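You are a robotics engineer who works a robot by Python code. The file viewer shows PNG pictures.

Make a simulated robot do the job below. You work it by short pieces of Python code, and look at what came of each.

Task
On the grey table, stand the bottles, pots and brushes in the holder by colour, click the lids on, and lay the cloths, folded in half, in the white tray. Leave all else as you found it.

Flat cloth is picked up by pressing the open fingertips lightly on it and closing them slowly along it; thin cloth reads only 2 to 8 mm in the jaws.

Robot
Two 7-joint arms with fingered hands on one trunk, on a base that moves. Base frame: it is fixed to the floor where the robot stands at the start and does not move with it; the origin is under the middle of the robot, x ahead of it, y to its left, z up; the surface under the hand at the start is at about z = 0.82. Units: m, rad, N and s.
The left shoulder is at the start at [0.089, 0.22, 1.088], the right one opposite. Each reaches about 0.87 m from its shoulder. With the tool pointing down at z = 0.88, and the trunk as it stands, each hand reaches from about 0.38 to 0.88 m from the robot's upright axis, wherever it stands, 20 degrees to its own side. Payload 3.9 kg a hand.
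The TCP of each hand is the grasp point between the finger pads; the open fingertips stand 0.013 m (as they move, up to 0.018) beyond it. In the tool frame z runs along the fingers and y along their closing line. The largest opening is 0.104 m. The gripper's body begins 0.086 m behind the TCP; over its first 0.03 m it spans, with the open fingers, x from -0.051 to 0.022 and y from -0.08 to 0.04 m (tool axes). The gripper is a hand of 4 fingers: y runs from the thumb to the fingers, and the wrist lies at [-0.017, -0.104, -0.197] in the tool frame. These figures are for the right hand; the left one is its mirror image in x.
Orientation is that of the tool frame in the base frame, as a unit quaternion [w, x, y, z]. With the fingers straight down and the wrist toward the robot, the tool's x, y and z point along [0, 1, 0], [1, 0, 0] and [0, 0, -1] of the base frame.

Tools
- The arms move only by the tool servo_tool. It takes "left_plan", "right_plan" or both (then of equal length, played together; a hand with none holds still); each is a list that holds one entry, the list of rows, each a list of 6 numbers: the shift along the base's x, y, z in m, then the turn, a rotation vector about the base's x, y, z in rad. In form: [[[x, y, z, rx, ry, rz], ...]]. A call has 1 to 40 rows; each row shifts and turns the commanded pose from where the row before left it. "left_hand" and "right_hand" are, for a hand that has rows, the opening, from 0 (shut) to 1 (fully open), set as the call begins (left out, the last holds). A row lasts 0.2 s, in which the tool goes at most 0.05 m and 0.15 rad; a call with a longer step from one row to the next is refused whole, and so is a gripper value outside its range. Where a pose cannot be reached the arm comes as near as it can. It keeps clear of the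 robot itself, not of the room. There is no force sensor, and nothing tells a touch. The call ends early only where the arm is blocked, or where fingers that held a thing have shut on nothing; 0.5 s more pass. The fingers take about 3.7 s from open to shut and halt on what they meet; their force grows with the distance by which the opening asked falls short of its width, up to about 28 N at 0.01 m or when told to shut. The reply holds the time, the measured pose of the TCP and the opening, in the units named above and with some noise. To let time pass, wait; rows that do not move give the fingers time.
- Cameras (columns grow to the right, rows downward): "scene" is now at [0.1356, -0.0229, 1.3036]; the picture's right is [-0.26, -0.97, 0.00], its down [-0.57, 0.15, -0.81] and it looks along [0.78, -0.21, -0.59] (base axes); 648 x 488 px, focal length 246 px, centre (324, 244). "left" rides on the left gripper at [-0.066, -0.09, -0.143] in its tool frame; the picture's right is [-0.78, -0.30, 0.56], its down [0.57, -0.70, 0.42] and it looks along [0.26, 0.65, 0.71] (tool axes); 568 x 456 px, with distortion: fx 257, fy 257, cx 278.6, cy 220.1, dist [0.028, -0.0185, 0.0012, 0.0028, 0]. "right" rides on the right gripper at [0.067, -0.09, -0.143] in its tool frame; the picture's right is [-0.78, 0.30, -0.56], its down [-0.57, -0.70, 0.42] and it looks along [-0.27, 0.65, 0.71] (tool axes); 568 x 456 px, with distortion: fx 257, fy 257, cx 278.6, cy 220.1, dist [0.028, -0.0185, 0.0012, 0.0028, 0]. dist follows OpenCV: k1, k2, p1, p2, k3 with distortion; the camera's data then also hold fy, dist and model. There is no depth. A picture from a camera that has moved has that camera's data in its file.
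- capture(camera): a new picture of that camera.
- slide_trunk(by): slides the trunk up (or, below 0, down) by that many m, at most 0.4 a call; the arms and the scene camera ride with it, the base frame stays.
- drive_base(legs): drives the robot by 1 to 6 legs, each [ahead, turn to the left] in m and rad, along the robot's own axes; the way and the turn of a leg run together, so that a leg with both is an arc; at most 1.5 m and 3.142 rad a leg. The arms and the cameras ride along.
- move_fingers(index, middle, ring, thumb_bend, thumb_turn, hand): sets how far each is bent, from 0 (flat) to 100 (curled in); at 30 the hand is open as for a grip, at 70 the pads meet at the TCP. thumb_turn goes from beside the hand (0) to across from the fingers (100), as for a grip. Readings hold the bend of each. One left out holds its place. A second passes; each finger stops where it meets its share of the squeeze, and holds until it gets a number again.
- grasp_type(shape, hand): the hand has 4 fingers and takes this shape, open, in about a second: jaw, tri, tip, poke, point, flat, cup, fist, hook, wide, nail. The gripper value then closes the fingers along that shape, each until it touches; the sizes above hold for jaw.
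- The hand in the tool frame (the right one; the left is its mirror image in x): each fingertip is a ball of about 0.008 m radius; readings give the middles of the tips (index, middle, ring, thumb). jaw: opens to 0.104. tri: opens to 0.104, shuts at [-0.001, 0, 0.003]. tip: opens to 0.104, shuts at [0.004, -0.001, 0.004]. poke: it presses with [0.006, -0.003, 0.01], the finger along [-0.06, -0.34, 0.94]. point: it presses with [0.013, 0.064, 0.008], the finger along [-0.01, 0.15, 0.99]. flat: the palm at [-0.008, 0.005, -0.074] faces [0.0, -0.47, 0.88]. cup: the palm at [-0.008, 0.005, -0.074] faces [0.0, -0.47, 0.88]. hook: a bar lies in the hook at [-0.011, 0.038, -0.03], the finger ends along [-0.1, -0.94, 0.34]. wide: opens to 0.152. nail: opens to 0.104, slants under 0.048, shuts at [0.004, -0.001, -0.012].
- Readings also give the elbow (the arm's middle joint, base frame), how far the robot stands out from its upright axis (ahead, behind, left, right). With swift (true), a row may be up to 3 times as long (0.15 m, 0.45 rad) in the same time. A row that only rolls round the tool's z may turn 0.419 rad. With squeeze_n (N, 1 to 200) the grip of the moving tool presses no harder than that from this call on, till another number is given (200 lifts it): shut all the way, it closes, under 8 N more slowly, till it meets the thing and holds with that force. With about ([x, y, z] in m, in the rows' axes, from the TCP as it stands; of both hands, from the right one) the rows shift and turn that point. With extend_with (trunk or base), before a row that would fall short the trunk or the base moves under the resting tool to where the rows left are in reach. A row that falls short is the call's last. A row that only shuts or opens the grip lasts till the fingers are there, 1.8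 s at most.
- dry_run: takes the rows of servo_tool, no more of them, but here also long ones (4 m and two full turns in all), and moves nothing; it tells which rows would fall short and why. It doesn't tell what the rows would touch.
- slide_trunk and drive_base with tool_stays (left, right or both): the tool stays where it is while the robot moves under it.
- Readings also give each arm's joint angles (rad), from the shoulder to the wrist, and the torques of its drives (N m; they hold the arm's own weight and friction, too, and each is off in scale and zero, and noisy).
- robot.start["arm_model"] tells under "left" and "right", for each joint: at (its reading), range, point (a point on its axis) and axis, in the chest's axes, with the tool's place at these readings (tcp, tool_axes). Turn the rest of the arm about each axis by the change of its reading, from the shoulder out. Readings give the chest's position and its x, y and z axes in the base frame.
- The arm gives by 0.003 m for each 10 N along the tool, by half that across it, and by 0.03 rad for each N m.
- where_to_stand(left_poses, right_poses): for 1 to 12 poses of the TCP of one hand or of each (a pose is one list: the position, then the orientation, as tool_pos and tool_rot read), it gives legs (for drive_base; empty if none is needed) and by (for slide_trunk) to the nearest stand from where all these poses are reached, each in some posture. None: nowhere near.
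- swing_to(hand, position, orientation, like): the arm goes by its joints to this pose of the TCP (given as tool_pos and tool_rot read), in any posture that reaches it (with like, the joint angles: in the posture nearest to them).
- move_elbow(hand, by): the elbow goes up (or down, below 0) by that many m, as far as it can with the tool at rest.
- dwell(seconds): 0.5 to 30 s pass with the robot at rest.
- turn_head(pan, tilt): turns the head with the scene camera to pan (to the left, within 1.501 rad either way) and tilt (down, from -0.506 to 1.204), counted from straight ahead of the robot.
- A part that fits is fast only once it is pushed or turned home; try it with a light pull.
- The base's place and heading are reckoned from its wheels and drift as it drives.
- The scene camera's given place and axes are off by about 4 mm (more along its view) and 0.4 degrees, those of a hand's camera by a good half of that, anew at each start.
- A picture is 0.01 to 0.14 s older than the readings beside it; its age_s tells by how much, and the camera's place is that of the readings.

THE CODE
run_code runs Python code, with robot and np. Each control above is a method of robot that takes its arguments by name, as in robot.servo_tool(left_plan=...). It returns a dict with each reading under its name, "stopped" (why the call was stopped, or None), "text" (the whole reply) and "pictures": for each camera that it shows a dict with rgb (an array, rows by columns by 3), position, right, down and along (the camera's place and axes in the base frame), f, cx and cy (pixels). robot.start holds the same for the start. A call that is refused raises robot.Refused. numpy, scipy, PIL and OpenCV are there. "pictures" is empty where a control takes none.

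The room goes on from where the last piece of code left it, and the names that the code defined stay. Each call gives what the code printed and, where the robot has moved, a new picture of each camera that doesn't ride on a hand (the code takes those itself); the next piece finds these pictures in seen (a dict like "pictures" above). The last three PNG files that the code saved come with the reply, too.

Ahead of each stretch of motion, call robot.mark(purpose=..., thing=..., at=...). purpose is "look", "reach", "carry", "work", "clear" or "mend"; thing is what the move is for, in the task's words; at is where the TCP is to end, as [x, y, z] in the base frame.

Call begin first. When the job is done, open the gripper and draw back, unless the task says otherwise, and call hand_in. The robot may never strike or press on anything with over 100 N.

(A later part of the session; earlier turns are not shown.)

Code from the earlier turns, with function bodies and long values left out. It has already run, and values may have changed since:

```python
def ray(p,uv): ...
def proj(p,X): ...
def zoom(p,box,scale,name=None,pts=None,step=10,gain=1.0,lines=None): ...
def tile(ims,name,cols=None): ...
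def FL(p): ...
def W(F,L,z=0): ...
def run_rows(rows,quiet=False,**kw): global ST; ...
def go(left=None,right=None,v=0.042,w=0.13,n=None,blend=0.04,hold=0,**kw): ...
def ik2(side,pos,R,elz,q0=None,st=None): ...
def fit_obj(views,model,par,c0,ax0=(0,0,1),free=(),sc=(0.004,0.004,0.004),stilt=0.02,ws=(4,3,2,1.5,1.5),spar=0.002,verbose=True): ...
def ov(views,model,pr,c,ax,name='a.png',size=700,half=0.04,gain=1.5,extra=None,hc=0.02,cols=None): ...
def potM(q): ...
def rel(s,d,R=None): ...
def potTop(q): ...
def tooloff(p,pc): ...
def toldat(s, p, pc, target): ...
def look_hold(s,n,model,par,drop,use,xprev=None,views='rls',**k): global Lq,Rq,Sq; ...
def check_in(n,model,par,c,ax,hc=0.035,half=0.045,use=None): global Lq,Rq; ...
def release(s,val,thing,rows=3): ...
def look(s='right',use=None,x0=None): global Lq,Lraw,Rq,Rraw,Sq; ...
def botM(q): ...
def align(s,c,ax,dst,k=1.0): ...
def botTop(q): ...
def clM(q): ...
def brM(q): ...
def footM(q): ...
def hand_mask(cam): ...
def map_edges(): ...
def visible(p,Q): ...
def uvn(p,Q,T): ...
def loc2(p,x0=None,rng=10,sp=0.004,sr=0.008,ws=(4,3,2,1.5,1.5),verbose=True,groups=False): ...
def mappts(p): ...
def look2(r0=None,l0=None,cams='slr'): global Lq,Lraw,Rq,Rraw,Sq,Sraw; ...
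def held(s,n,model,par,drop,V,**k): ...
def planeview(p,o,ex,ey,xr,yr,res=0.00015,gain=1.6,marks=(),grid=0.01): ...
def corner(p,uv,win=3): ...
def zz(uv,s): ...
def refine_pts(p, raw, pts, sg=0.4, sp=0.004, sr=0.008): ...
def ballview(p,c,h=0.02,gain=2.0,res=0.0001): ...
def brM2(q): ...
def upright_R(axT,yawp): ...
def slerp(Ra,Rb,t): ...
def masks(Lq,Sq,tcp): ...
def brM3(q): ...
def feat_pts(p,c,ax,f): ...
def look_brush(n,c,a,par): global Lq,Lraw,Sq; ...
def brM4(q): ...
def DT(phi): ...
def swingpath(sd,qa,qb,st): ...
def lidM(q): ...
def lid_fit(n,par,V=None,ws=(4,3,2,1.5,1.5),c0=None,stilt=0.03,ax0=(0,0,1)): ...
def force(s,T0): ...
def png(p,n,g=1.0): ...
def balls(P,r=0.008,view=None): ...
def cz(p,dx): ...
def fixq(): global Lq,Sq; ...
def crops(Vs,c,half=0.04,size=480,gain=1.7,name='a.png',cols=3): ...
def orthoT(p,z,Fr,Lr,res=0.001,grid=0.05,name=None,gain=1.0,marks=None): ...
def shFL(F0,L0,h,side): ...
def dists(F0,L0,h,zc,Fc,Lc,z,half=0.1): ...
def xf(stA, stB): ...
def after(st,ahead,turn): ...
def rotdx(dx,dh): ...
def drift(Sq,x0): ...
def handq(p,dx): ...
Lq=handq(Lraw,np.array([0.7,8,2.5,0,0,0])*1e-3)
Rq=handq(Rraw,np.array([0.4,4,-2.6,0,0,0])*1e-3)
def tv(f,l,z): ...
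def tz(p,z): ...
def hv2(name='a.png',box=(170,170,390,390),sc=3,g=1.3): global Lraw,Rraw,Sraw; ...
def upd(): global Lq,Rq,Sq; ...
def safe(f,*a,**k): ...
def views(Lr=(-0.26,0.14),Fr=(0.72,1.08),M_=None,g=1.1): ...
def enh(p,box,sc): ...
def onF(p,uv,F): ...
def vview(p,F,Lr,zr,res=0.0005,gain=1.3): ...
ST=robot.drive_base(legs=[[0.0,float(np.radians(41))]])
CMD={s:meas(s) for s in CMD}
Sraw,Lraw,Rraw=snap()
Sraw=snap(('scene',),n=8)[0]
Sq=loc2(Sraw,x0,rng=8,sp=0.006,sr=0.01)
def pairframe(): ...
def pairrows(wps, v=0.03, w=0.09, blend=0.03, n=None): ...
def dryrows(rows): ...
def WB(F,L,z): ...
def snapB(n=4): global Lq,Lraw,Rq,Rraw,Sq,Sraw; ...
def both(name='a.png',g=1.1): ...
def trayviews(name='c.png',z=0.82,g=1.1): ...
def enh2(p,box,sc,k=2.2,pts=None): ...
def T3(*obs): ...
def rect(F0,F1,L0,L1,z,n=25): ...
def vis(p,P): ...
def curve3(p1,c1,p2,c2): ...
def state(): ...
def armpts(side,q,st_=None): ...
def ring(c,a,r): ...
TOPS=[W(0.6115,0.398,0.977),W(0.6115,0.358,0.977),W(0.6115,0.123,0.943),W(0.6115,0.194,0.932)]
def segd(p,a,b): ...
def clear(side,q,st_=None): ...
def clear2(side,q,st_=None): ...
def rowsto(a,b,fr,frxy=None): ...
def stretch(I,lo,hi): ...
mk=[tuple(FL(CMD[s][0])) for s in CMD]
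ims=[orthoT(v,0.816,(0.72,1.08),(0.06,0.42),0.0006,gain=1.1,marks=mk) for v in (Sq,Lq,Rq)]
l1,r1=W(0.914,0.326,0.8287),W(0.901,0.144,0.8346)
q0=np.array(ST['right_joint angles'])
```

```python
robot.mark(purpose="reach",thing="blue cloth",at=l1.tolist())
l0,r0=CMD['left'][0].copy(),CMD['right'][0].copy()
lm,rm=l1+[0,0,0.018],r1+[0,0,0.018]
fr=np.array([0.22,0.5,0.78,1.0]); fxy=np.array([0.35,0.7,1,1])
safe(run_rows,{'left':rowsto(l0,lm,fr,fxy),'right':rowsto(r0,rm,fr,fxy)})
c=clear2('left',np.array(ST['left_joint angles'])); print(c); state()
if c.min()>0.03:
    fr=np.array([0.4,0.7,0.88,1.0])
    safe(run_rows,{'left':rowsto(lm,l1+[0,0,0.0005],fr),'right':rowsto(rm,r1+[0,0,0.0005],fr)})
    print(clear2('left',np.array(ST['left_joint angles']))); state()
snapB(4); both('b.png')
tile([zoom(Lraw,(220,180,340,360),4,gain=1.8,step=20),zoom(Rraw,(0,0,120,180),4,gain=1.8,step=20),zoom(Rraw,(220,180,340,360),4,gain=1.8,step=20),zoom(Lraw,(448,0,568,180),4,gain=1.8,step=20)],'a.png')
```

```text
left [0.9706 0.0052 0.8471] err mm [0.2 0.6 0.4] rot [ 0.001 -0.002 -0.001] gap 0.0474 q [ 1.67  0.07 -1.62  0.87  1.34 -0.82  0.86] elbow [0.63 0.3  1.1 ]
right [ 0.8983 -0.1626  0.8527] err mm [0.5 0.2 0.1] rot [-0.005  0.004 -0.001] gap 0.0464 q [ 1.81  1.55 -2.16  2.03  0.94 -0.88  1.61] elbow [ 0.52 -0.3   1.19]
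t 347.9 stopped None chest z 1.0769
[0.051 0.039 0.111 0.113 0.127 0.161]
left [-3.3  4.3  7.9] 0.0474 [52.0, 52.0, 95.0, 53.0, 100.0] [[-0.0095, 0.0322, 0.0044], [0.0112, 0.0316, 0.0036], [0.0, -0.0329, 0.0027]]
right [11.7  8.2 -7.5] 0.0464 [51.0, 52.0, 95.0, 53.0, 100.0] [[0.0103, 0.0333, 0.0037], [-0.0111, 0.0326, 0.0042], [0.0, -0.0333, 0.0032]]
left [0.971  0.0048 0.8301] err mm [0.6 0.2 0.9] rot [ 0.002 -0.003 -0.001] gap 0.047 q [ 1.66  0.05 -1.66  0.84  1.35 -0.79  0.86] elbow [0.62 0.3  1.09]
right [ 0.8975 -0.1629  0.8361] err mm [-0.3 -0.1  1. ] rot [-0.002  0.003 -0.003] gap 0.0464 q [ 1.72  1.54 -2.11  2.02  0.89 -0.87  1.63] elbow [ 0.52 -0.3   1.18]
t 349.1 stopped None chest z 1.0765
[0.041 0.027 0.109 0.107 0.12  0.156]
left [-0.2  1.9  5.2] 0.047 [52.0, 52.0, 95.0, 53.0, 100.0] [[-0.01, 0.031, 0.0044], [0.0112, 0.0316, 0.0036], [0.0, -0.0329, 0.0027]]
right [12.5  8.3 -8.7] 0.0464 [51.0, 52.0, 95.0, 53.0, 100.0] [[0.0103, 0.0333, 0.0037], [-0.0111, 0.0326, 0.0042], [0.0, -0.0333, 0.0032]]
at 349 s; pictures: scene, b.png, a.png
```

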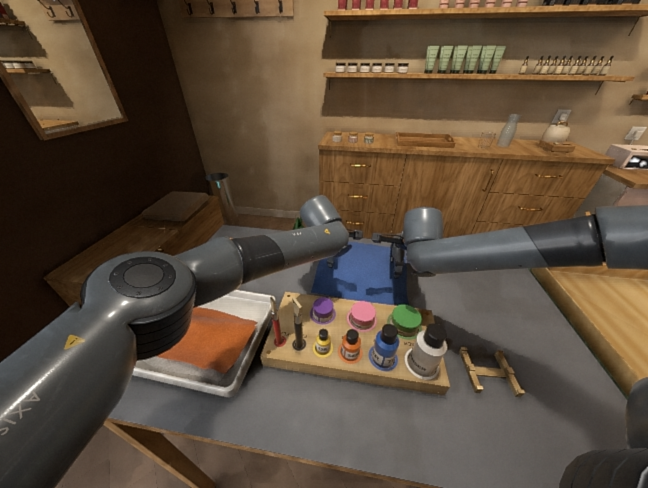

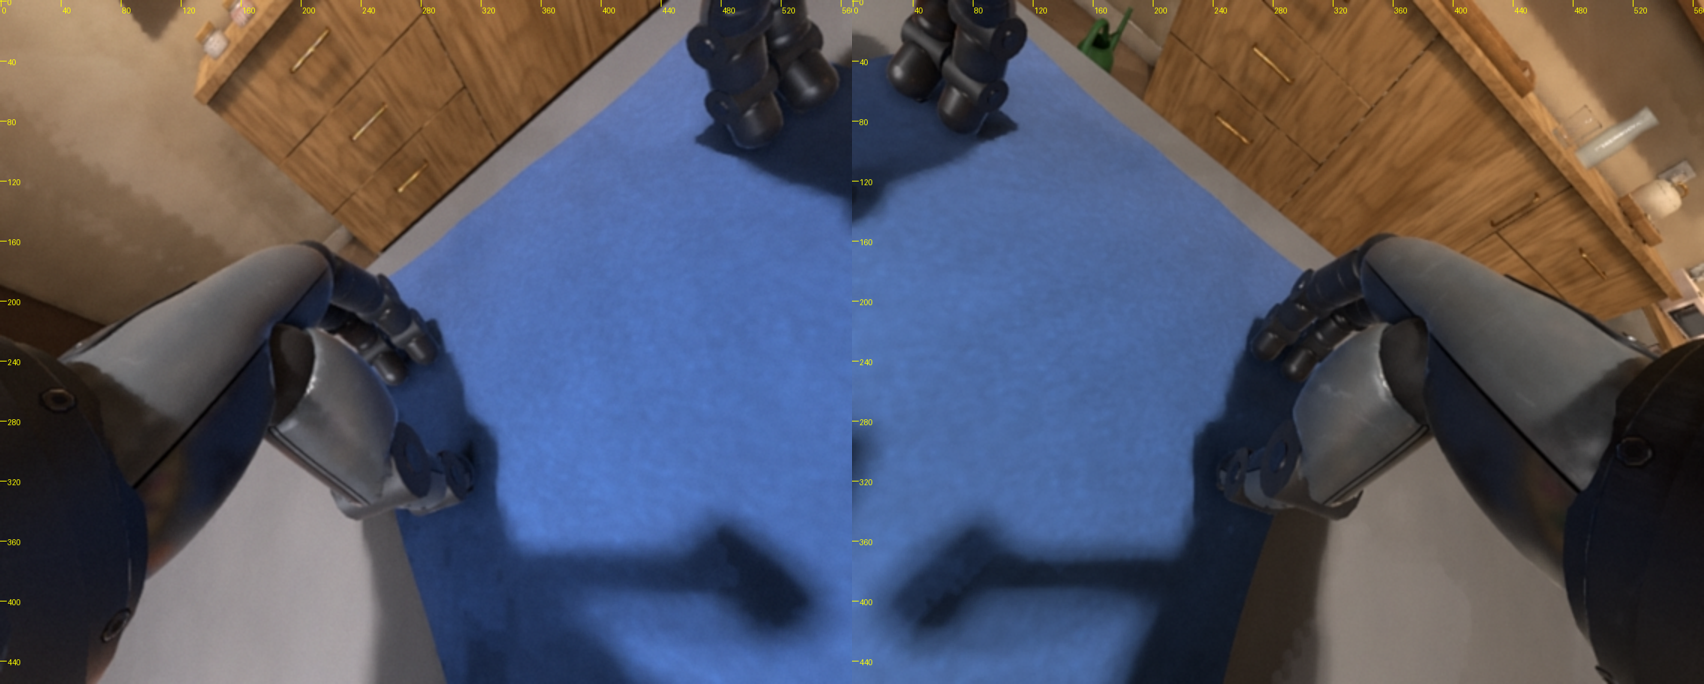

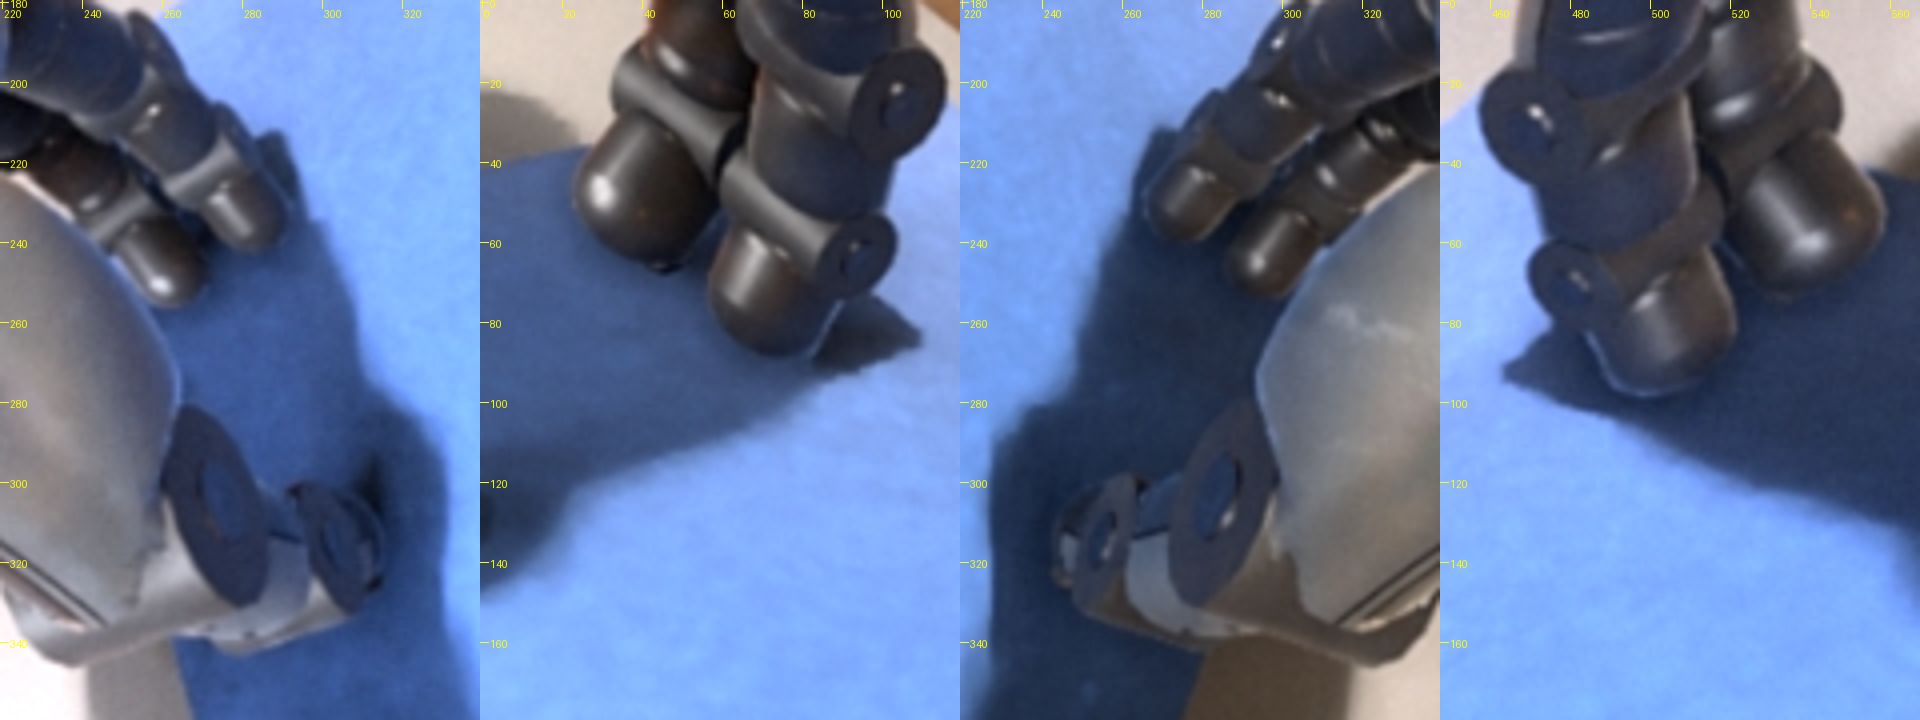

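```python
safe(run_rows,{'left':np.array([[0,0,-0.001,0,0,0]]),'right':np.array([[0,0,-0.001,0,0,0]])})
state()
```

```text
left [0.971  0.005  0.8299] err mm [0.6 0.4 1.7] rot [ 0.001 -0.004 -0.003] gap 0.0474 q [ 1.66  0.05 -1.66  0.84  1.35 -0.78  0.86] elbow [0.62 0.3  1.09]
right [ 0.8977 -0.1631  0.835 ] err mm [-0.1 -0.3  0.9] rot [-0.002  0.003 -0.001] gap 0.0464 q [ 1.72  1.54 -2.11  2.02  0.89 -0.87  1.64] elbow [ 0.52 -0.3   1.18]
t 349.5 stopped None chest z 1.0766
left [-1.5  3.9  4.5] 0.0474 [52.0, 52.0, 95.0, 53.0, 100.0] [[-0.01, 0.031, 0.0044], [0.0112, 0.0316, 0.0036], [0.0, -0.0329, 0.0027]]
right [12.4  7.9 -8.9] 0.0464 [51.0, 52.0, 95.0, 53.0, 100.0] [[0.0103, 0.0333, 0.0037], [-0.0111, 0.0326, 0.0042], [0.0, -0.0333, 0.0032]]
at 350 s; pictures: scene
```

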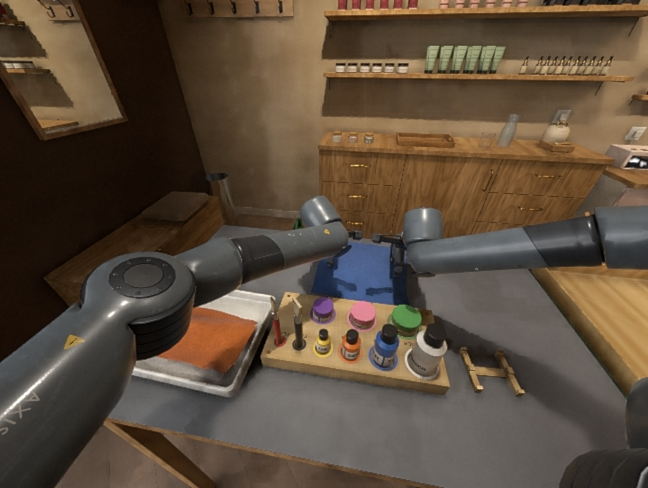

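```python
robot.mark(purpose="work",thing="blue cloth",at=CMD['left'][0].tolist())
zl=np.zeros((10,6)); zr=np.zeros((10,6)); zr[0,2]=-0.001
safe(run_rows,{'left':zl,'right':zr},left_hand=0.015,right_hand=0.015,squeeze_n=8)
state()
snapB(4); both('b.png',1.3)
mk=[tuple(FL(CMD[s][0])) for s in CMD]
ims=[orthoT(v,0.816,(0.72,1.08),(0.06,0.42),0.0006,gain=1.3,marks=mk) for v in (Sq,Lq,Rq)]
tile(ims,'a.png')
```

```text
left [0.9698 0.0053 0.8307] err mm [-0.6  0.7  2.5] rot [ 0.002 -0.003 -0.001] gap 0.0093 q [ 1.66  0.05 -1.66  0.84  1.35 -0.79  0.87] elbow [0.62 0.3  1.09]
right [ 0.8975 -0.162   0.8358] err mm [-0.3  0.8  2.7] rot [-0.003  0.001 -0.001] gap 0.0 q [ 1.72  1.54 -2.11  2.02  0.89 -0.87  1.64] elbow [ 0.52 -0.3   1.18]
t 352.0 stopped None chest z 1.0765
left [-0.9  4.   3.7] 0.0093 [57.0, 70.0, 95.0, 71.0, 100.0] [[-0.0085, 0.0263, 0.0039], [0.0113, 0.0085, 0.004], [0.0002, -0.01, 0.0035]]
right [ 9.4  7.2 -9.4] 0.0 [70.0, 71.0, 96.0, 70.0, 100.0] [[0.0066, 0.003, 0.0034], [-0.0113, 0.0015, 0.0039], [0.0005, -0.0106, 0.0042]]
at 353 s; pictures: scene, b.png, a.png
```

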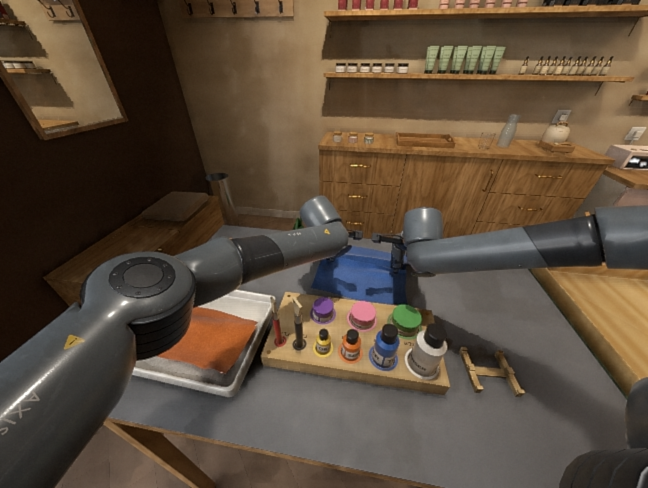

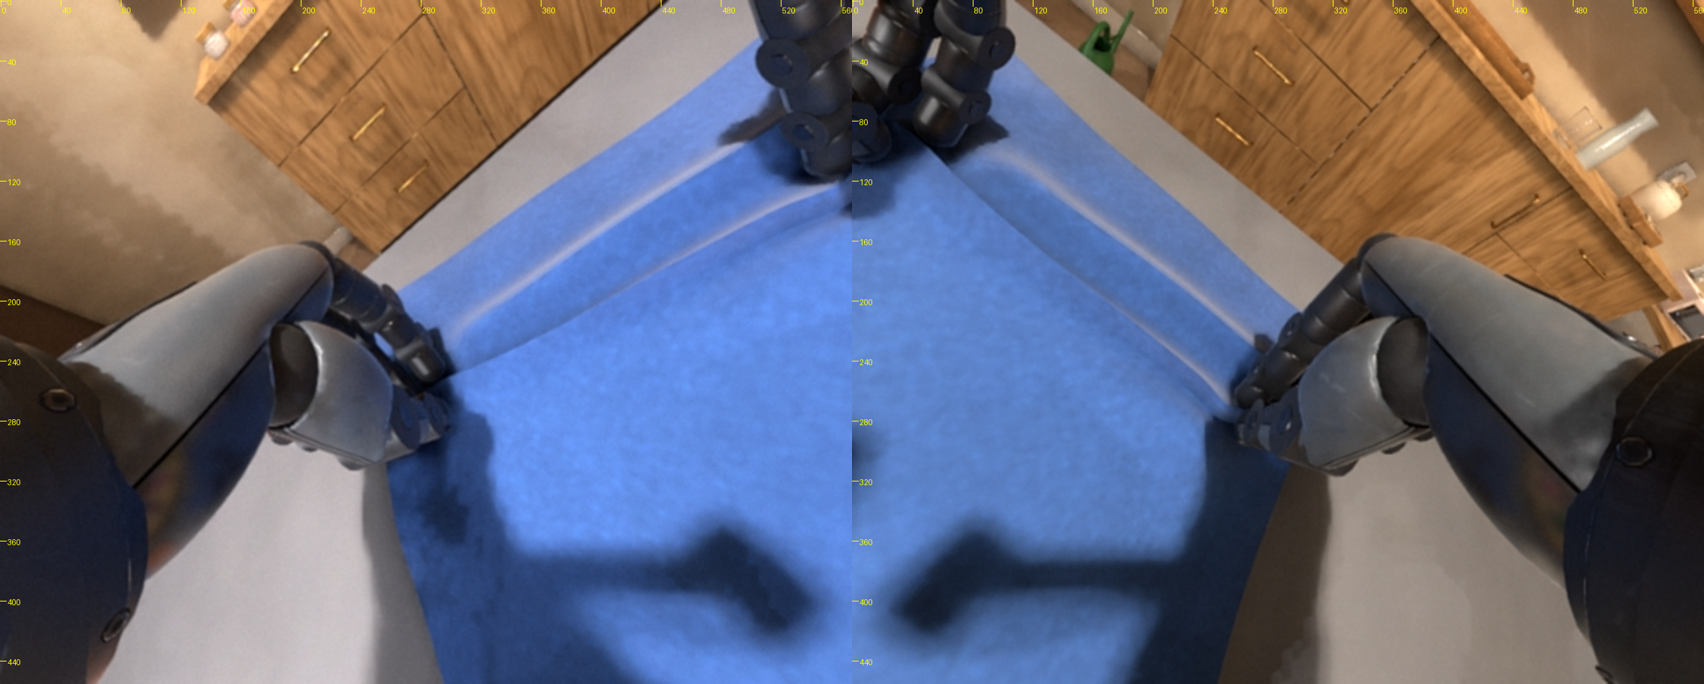

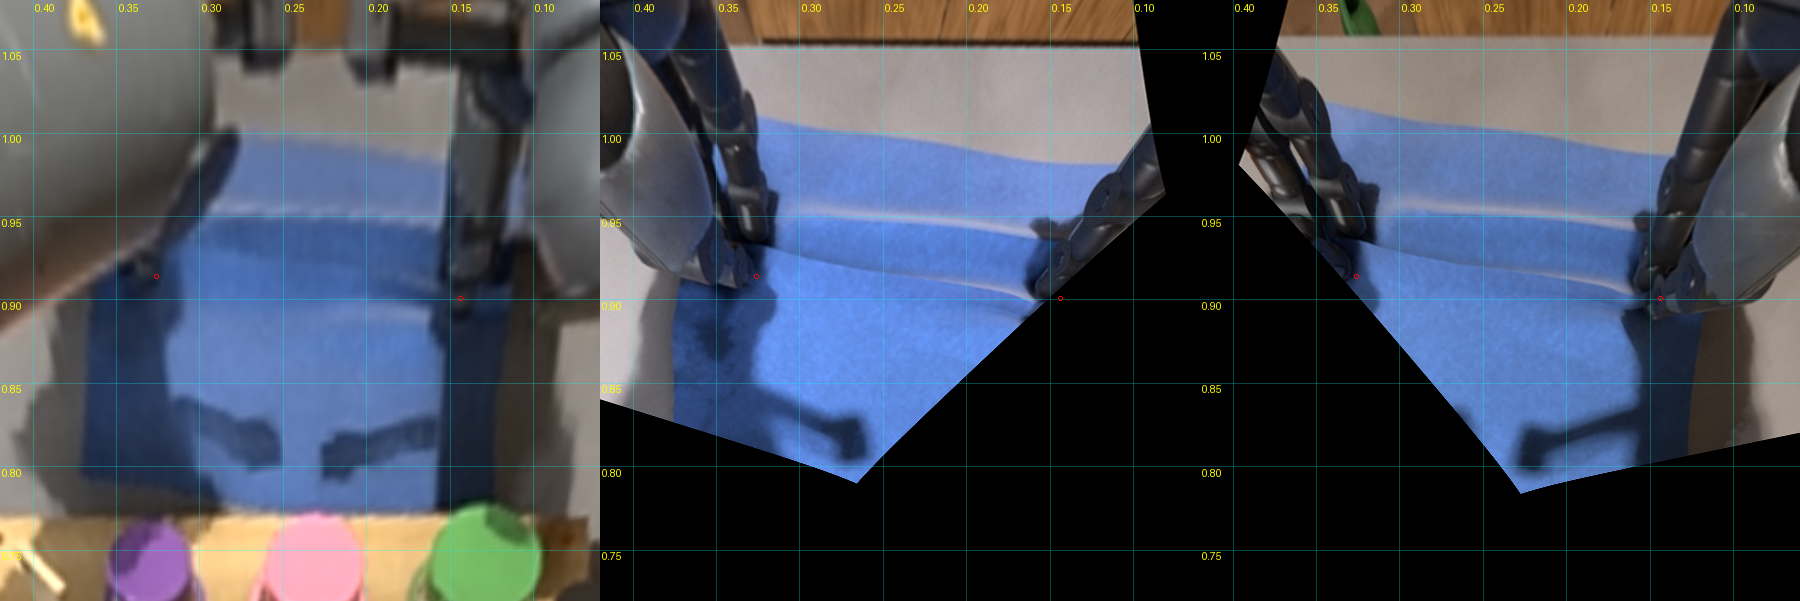

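```python
robot.mark(purpose="carry",thing="blue cloth",at=W(0.914,0.326,0.87).tolist())
dz=np.array([0.002,0.002,0.003,0.004,0.005,0.006,0.007,0.007,0.006])
z=np.zeros((len(dz),6)); z[:,2]=dz
safe(run_rows,{'left':z,'right':z})
state()
snapB(4); both('b.png',1.3)
mk=[tuple(FL(CMD[s][0])) for s in CMD]
ims=[orthoT(v,0.816,(0.72,1.08),(0.06,0.42),0.0006,gain=1.3,marks=mk) for v in (Sq,Lq,Rq)]
tile(ims,'a.png')
```

```text
left [0.9711 0.0049 0.8704] err mm [0.7 0.3 0.2] rot [ 0.002 -0.003 -0.001] gap 0.0054 q [ 1.71  0.09 -1.6   0.88  1.37 -0.85  0.84] elbow [0.63 0.3  1.11]
right [ 0.8978 -0.1628  0.8757] err mm [0.  0.  0.6] rot [-0.003  0.001 -0.004] gap 0.0 q [ 1.78  1.59 -2.06  2.05  0.99 -0.94  1.54] elbow [ 0.51 -0.3   1.19]
t 354.8 stopped None chest z 1.0764
left [0.3 2.4 6. ] 0.0054 [63.0, 70.0, 100.0, 71.0, 100.0] [[-0.0075, 0.0194, 0.0033], [0.0105, 0.0063, 0.0038], [-0.0013, -0.0026, 0.0021]]
right [13.8  8.5 -8.7] 0.0 [70.0, 71.0, 100.0, 70.0, 100.0] [[0.0074, 0.0018, 0.004], [-0.0108, 0.001, 0.004], [-0.0007, -0.0105, 0.0043]]
at 355 s; pictures: scene, b.png, a.png
```

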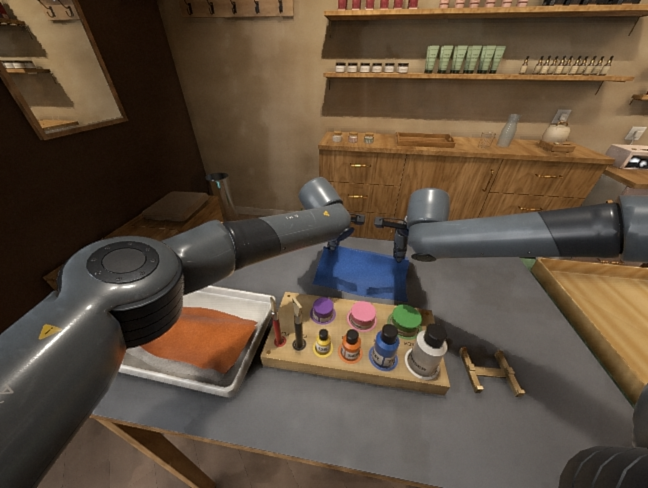

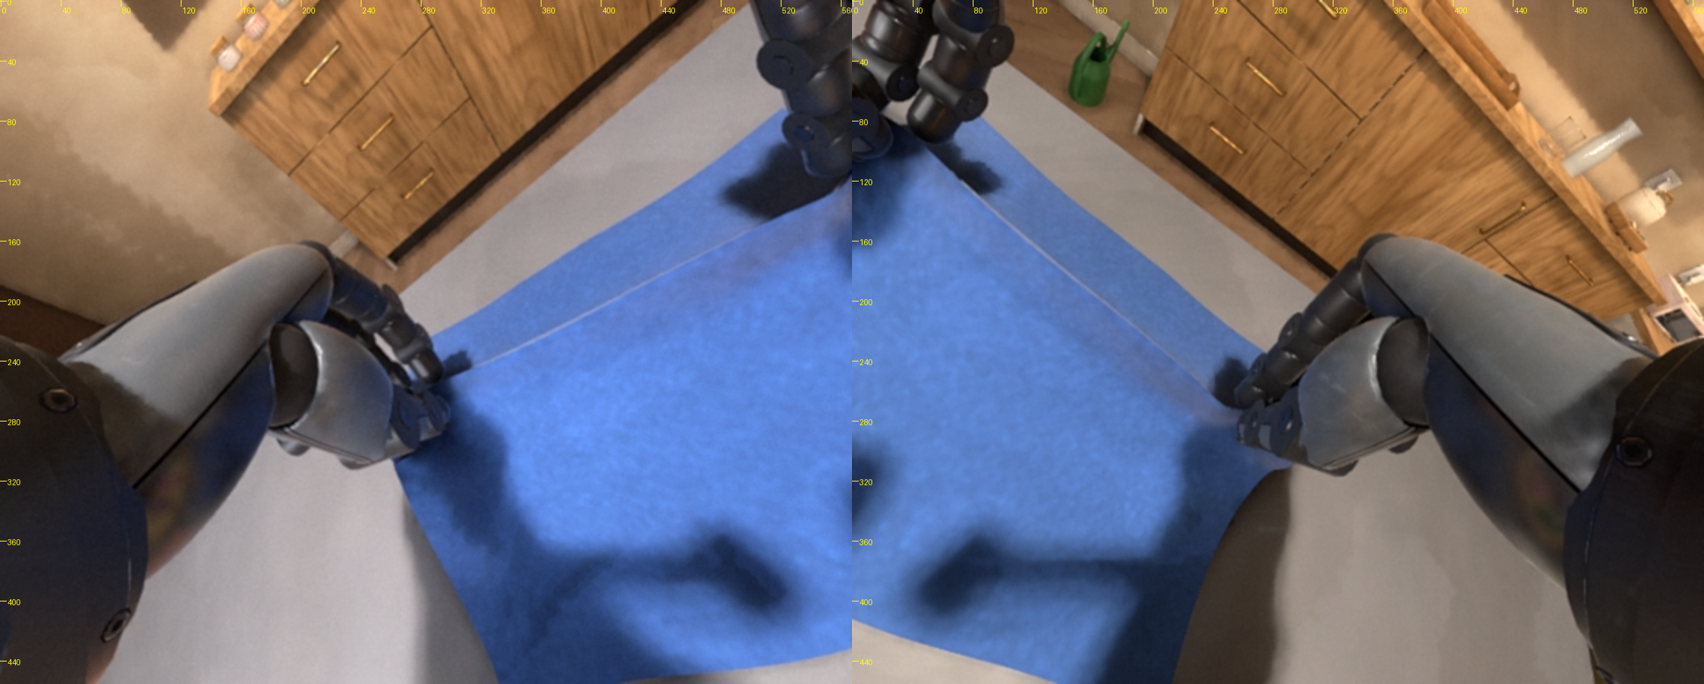

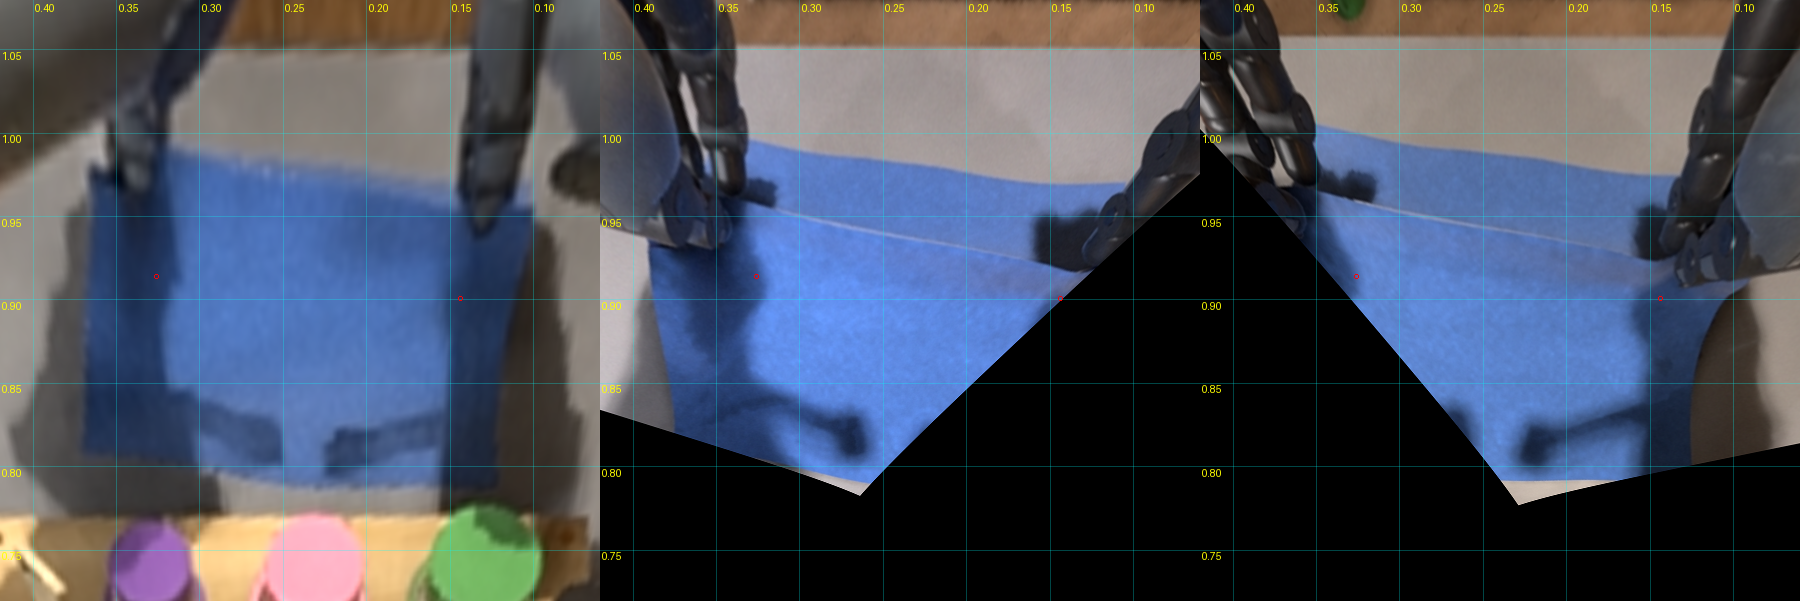

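```python
m,y=pairframe(); print(FL(m),m[2],y)
robot.mark(purpose="carry",thing="blue cloth",at=W(0.895,0.25,0.995).tolist())
rows=pairrows([(W(0.905,0.235,0.93),y),(W(0.895,0.25,0.995),y)],v=0.012)
safe(run_rows,rows)
state()
snapB(4); both('b.png',1.3)
tile([zoom(Sraw,(280,150,450,320),5,gain=1.4,step=20)],'a.png')
```

```text
[0.9075 0.235 ] 0.8726499999999999 -4.085616779974871
left [0.9642 0.024  0.9925] err mm [ 0.6  1.1 -0. ] rot [ 0.002 -0.003  0.002] gap 0.0054 q [ 1.87  0.24 -1.5   1.    1.5  -1.01  0.78] elbow [0.62 0.33 1.17]
right [ 0.8914 -0.1437  0.9988] err mm [0.4 0.8 1.3] rot [-0.003  0.001 -0.004] gap 0.0 q [ 2.02  1.64 -1.96  2.07  1.27 -1.17  1.35] elbow [ 0.49 -0.3   1.22]
t 357.8 stopped None chest z 1.0769
left [2.4 2.1 5.8] 0.0054 [63.0, 70.0, 100.0, 71.0, 100.0] [[-0.0075, 0.0194, 0.0033], [0.0105, 0.0063, 0.0038], [-0.0013, -0.0026, 0.0021]]
right [18.8 11.7 -7.4] 0.0 [70.0, 71.0, 100.0, 70.0, 100.0] [[0.0074, 0.0018, 0.004], [-0.0108, 0.001, 0.004], [-0.0007, -0.0105, 0.0043]]
at 358 s; pictures: scene, b.png, a.png
```

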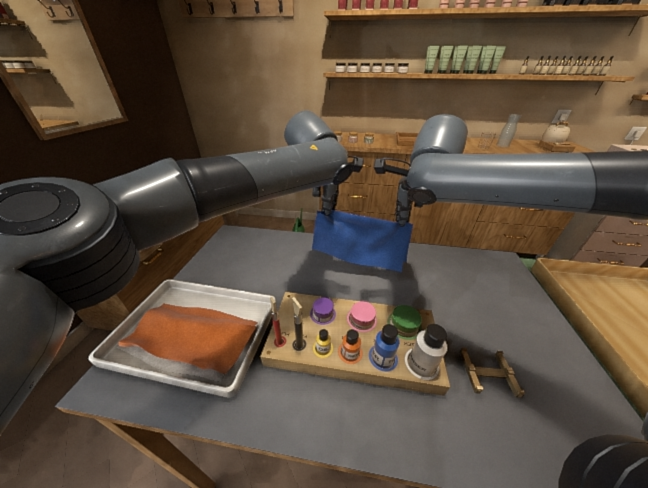

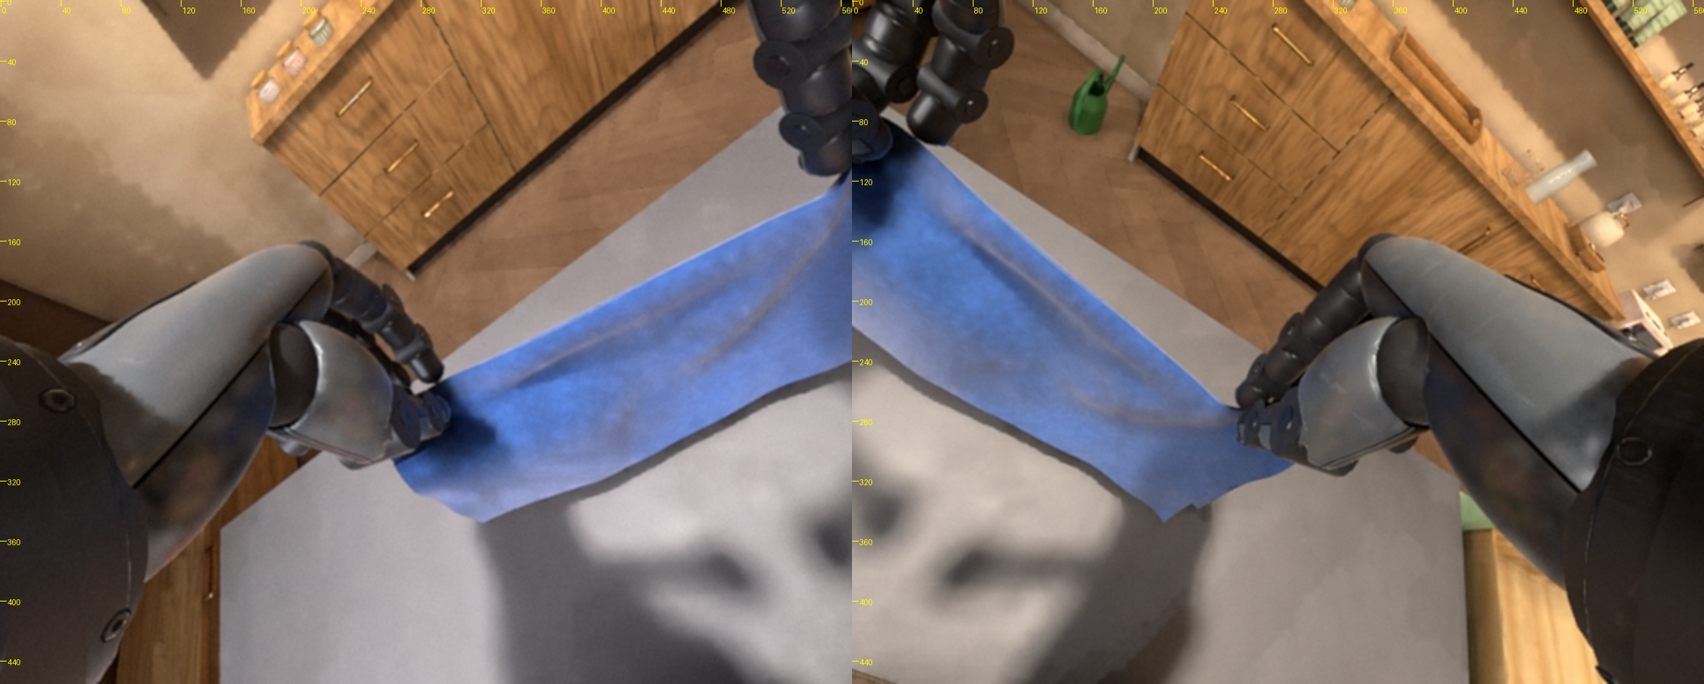

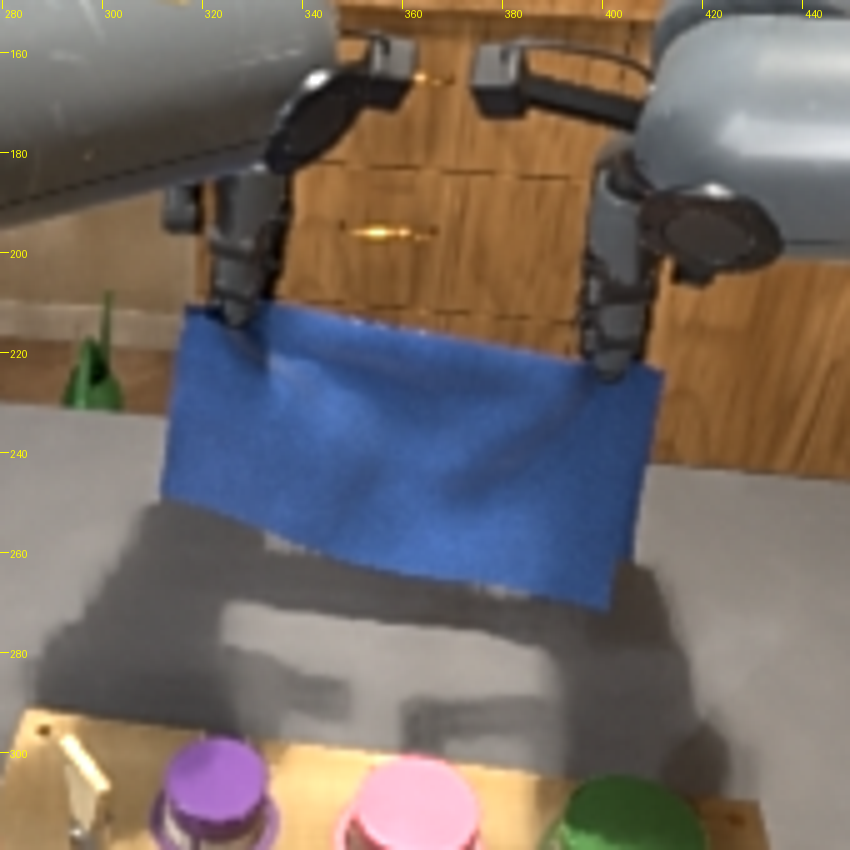

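```python
print([onF(Sq,uv,F).tolist() for uv,F in (((317,211),0.907),((412,224),0.889),((311.5,249),0.905),((401,271),0.885),((406,262),0.895))])
print('near-left',T3((Sq,(311.5,249)),(Lq,(322,348))),'near-right',T3((Sq,(401,271)),(Rq,(208,348))),'far-right',T3((Sq,(406,262)),(Rq,(230,339))))
robot.mark(purpose="carry",thing="blue cloth",at=W(0.79,0.59,0.985).tolist())
rows=pairrows([(W(0.885,0.40,1.0),-3.5),(W(0.855,0.555,0.998),-3.0),(W(0.79,0.587,0.988),-2.5)],v=0.024,blend=0.05)
dryrows(rows)
safe(run_rows,rows)
state()
snapB(4); both('b.png',1.2)
tile([zoom(Sraw,(100,170,320,400),4,gain=1.3,step=20)],'a.png')
```

```text
[[0.907, 0.374, 0.9847], [0.889, 0.1342, 0.9819], [0.905, 0.3904, 0.8584], [0.885, 0.1313, 0.8299], [0.895, 0.1219, 0.856]]
near-left [0.8792 0.3877 0.8803 0.0031] near-right [0.8578 0.1402 0.853  0.0019] far-right [0.8684 0.1305 0.8769 0.0014]
18 rows: every row is in reach
left fingertips at the last pose, as now bent (base frame): [[0.989, 0.363, 0.983], [0.984, 0.386, 0.982], [0.98, 0.407, 1.05], [0.971, 0.378, 0.984]]
right fingertips at the last pose, as now bent (base frame): [[0.911, 0.214, 0.988], [0.903, 0.197, 0.988], [0.892, 0.181, 1.057], [0.897, 0.21, 0.988]]
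left [0.9741 0.3772 0.9856] err mm [0.2 0.6 0.1] rot [ 0.001 -0.002  0.   ] gap 0.0054 q [ 1.63  1.09 -1.44  1.49  1.61 -0.93  0.36] elbow [0.56 0.56 1.17]
right [0.9066 0.2075 0.9914] err mm [0.6 0.3 1. ] rot [-0.004  0.002 -0.004] gap 0.0 q [ 2.04  0.68 -1.76  1.64  1.45 -1.36  1.82] elbow [ 0.63 -0.08  1.24]
t 362.0 stopped None chest z 1.0762
left [ 4.1 -1.   3. ] 0.0054 [63.0, 70.0, 100.0, 71.0, 100.0] [[-0.0075, 0.0194, 0.0033], [0.0105, 0.0063, 0.0038], [-0.0013, -0.0026, 0.0021]]
right [1.  4.2 4.4] 0.0 [70.0, 71.0, 100.0, 70.0, 100.0] [[0.0074, 0.0018, 0.004], [-0.0108, 0.001, 0.004], [-0.0007, -0.0105, 0.0043]]
at 363 s; pictures: scene, b.png, a.png
```

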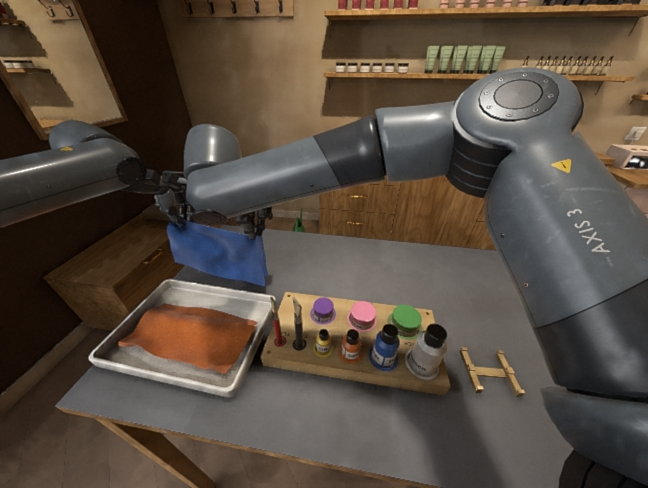

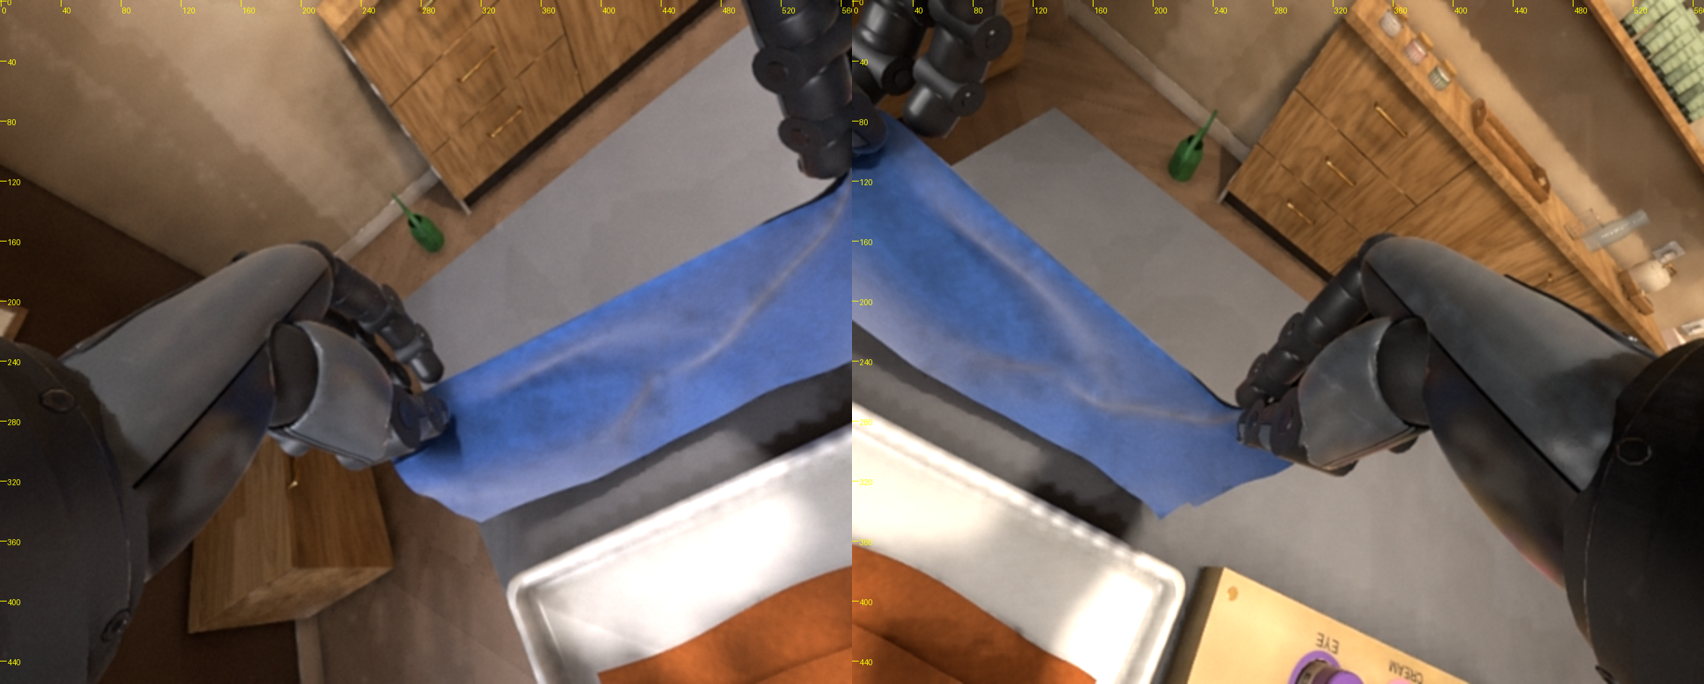

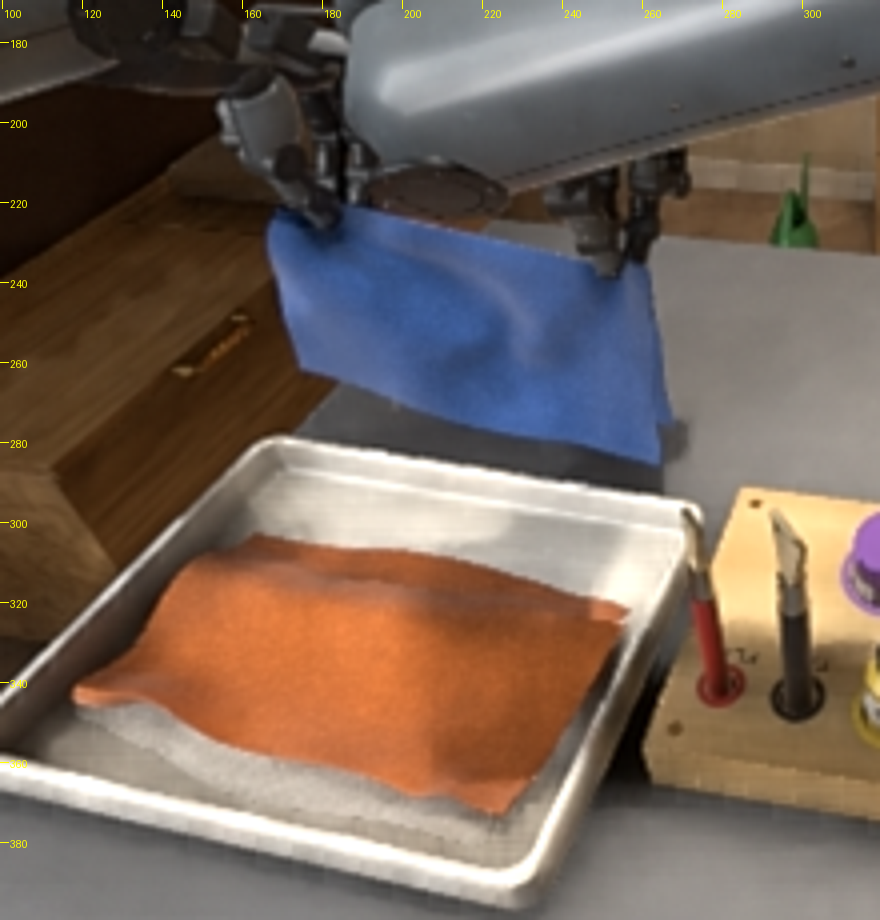

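```python
print('near-left',T3((Sq,(174.5,261.5)),(Lq,(321,348))),'near-right',T3((Sq,(264,285.5)),(Rq,(206,345))),'far-right',T3((Sq,(268,276)),(Rq,(229,338))))
print([onF(Sq,uv,F).tolist() for uv,F in (((168,223),0.80),((262,235),0.788))])
print(FL(CMD['left'][0]),FL(CMD['right'][0]))
tile([zoom(Lraw,(240,230,400,380),5,gain=1.4,step=20),zoom(Rraw,(170,230,330,380),5,gain=1.4,step=20)],'a.png')
```

```text
near-left [0.7732 0.7294 0.872  0.0005] near-right [0.7582 0.4823 0.8426 0.0023] far-right [0.7672 0.4716 0.8692 0.0024]
[[0.8, 0.7274, 0.9739], [0.788, 0.4817, 0.9755]]
[0.79397948 0.67814502] [0.78602052 0.49585498]
at 363 s; pictures: a.png
```

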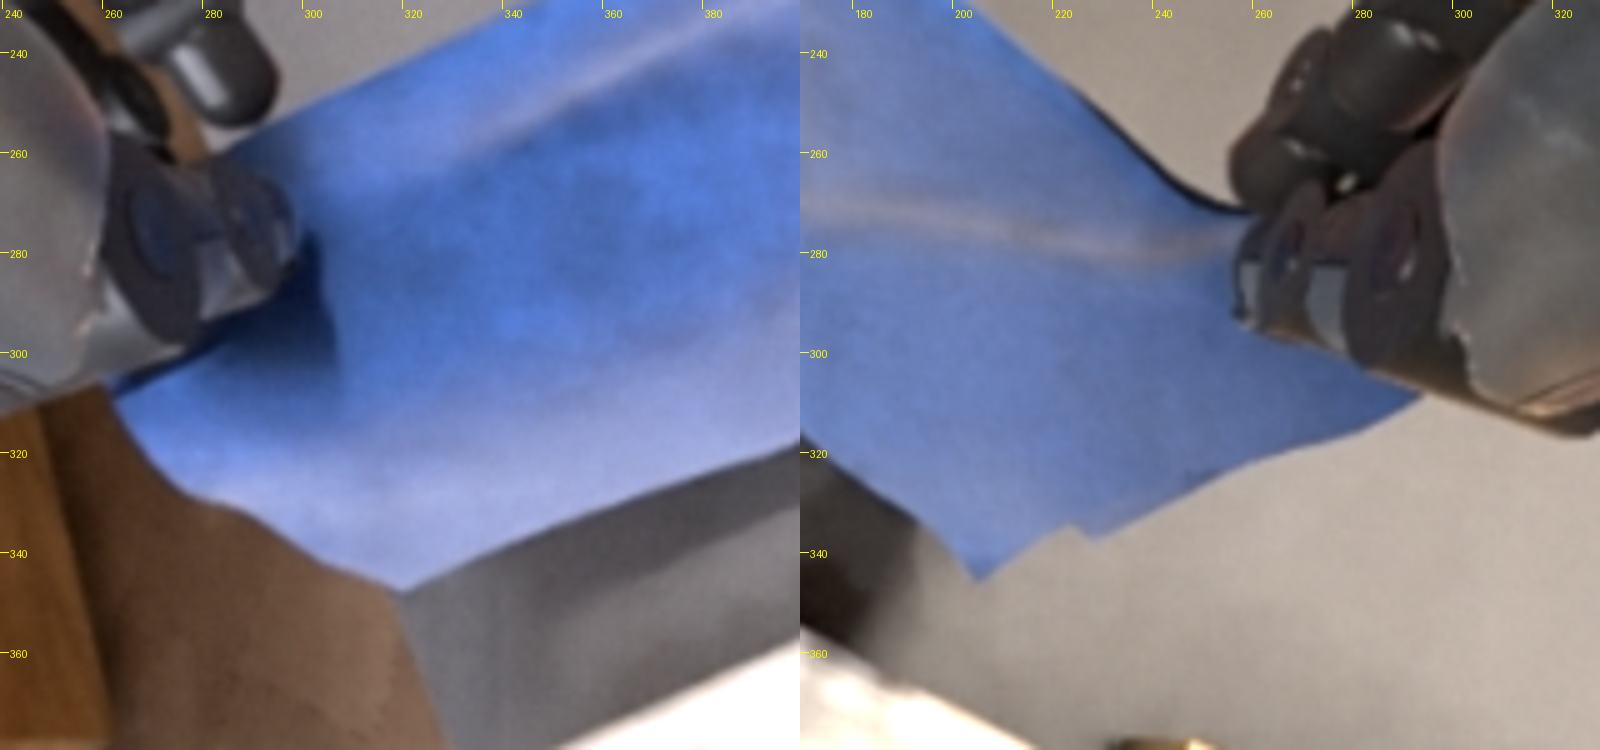

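```python
snapB(12)
for F in (0.775,0.79,0.805,0.82):
    for z in (0.84,0.868):
        P=W(F,0.725,z); print(F,z,proj(Sq,P)[0].round(1),proj(Lq,P)[0].round(1),proj(Rq,P)[0].round(1))
tile([enh2(Sraw,(150,200,290,300),7,k=1.6),zoom(Sraw,(150,200,290,300),7,gain=1.8,step=20)],'a.png')
tile([enh2(Lraw,(240,100,568,380),3,k=2.0),enh2(Rraw,(0,60,310,380),3,k=2.0)],'b.png')
```

```text
0.775 0.84 [180.7 270.2] [336.5 347.1] [-39.5 202.3]
0.775 0.868 [177.2 262.4] [325.3 344.9] [-50.2 184.9]
0.79 0.84 [184.1 266.6] [330.3 333.4] [-22.5 190.5]
0.79 0.868 [180.7 258.8] [319.  330.3] [-31.4 172.6]
0.805 0.84 [187.3 263. ] [324.4 320.7] [ -6.3 179.5]
0.805 0.868 [184.1 255.3] [313.2 316.8] [-13.6 161.4]
0.82 0.84 [190.5 259.6] [318.9 308.8] [  8.8 169.5]
0.82 0.868 [187.3 251.9] [307.7 304.2] [  3.1 151.2]
at 363 s; pictures: a.png, b.png
```

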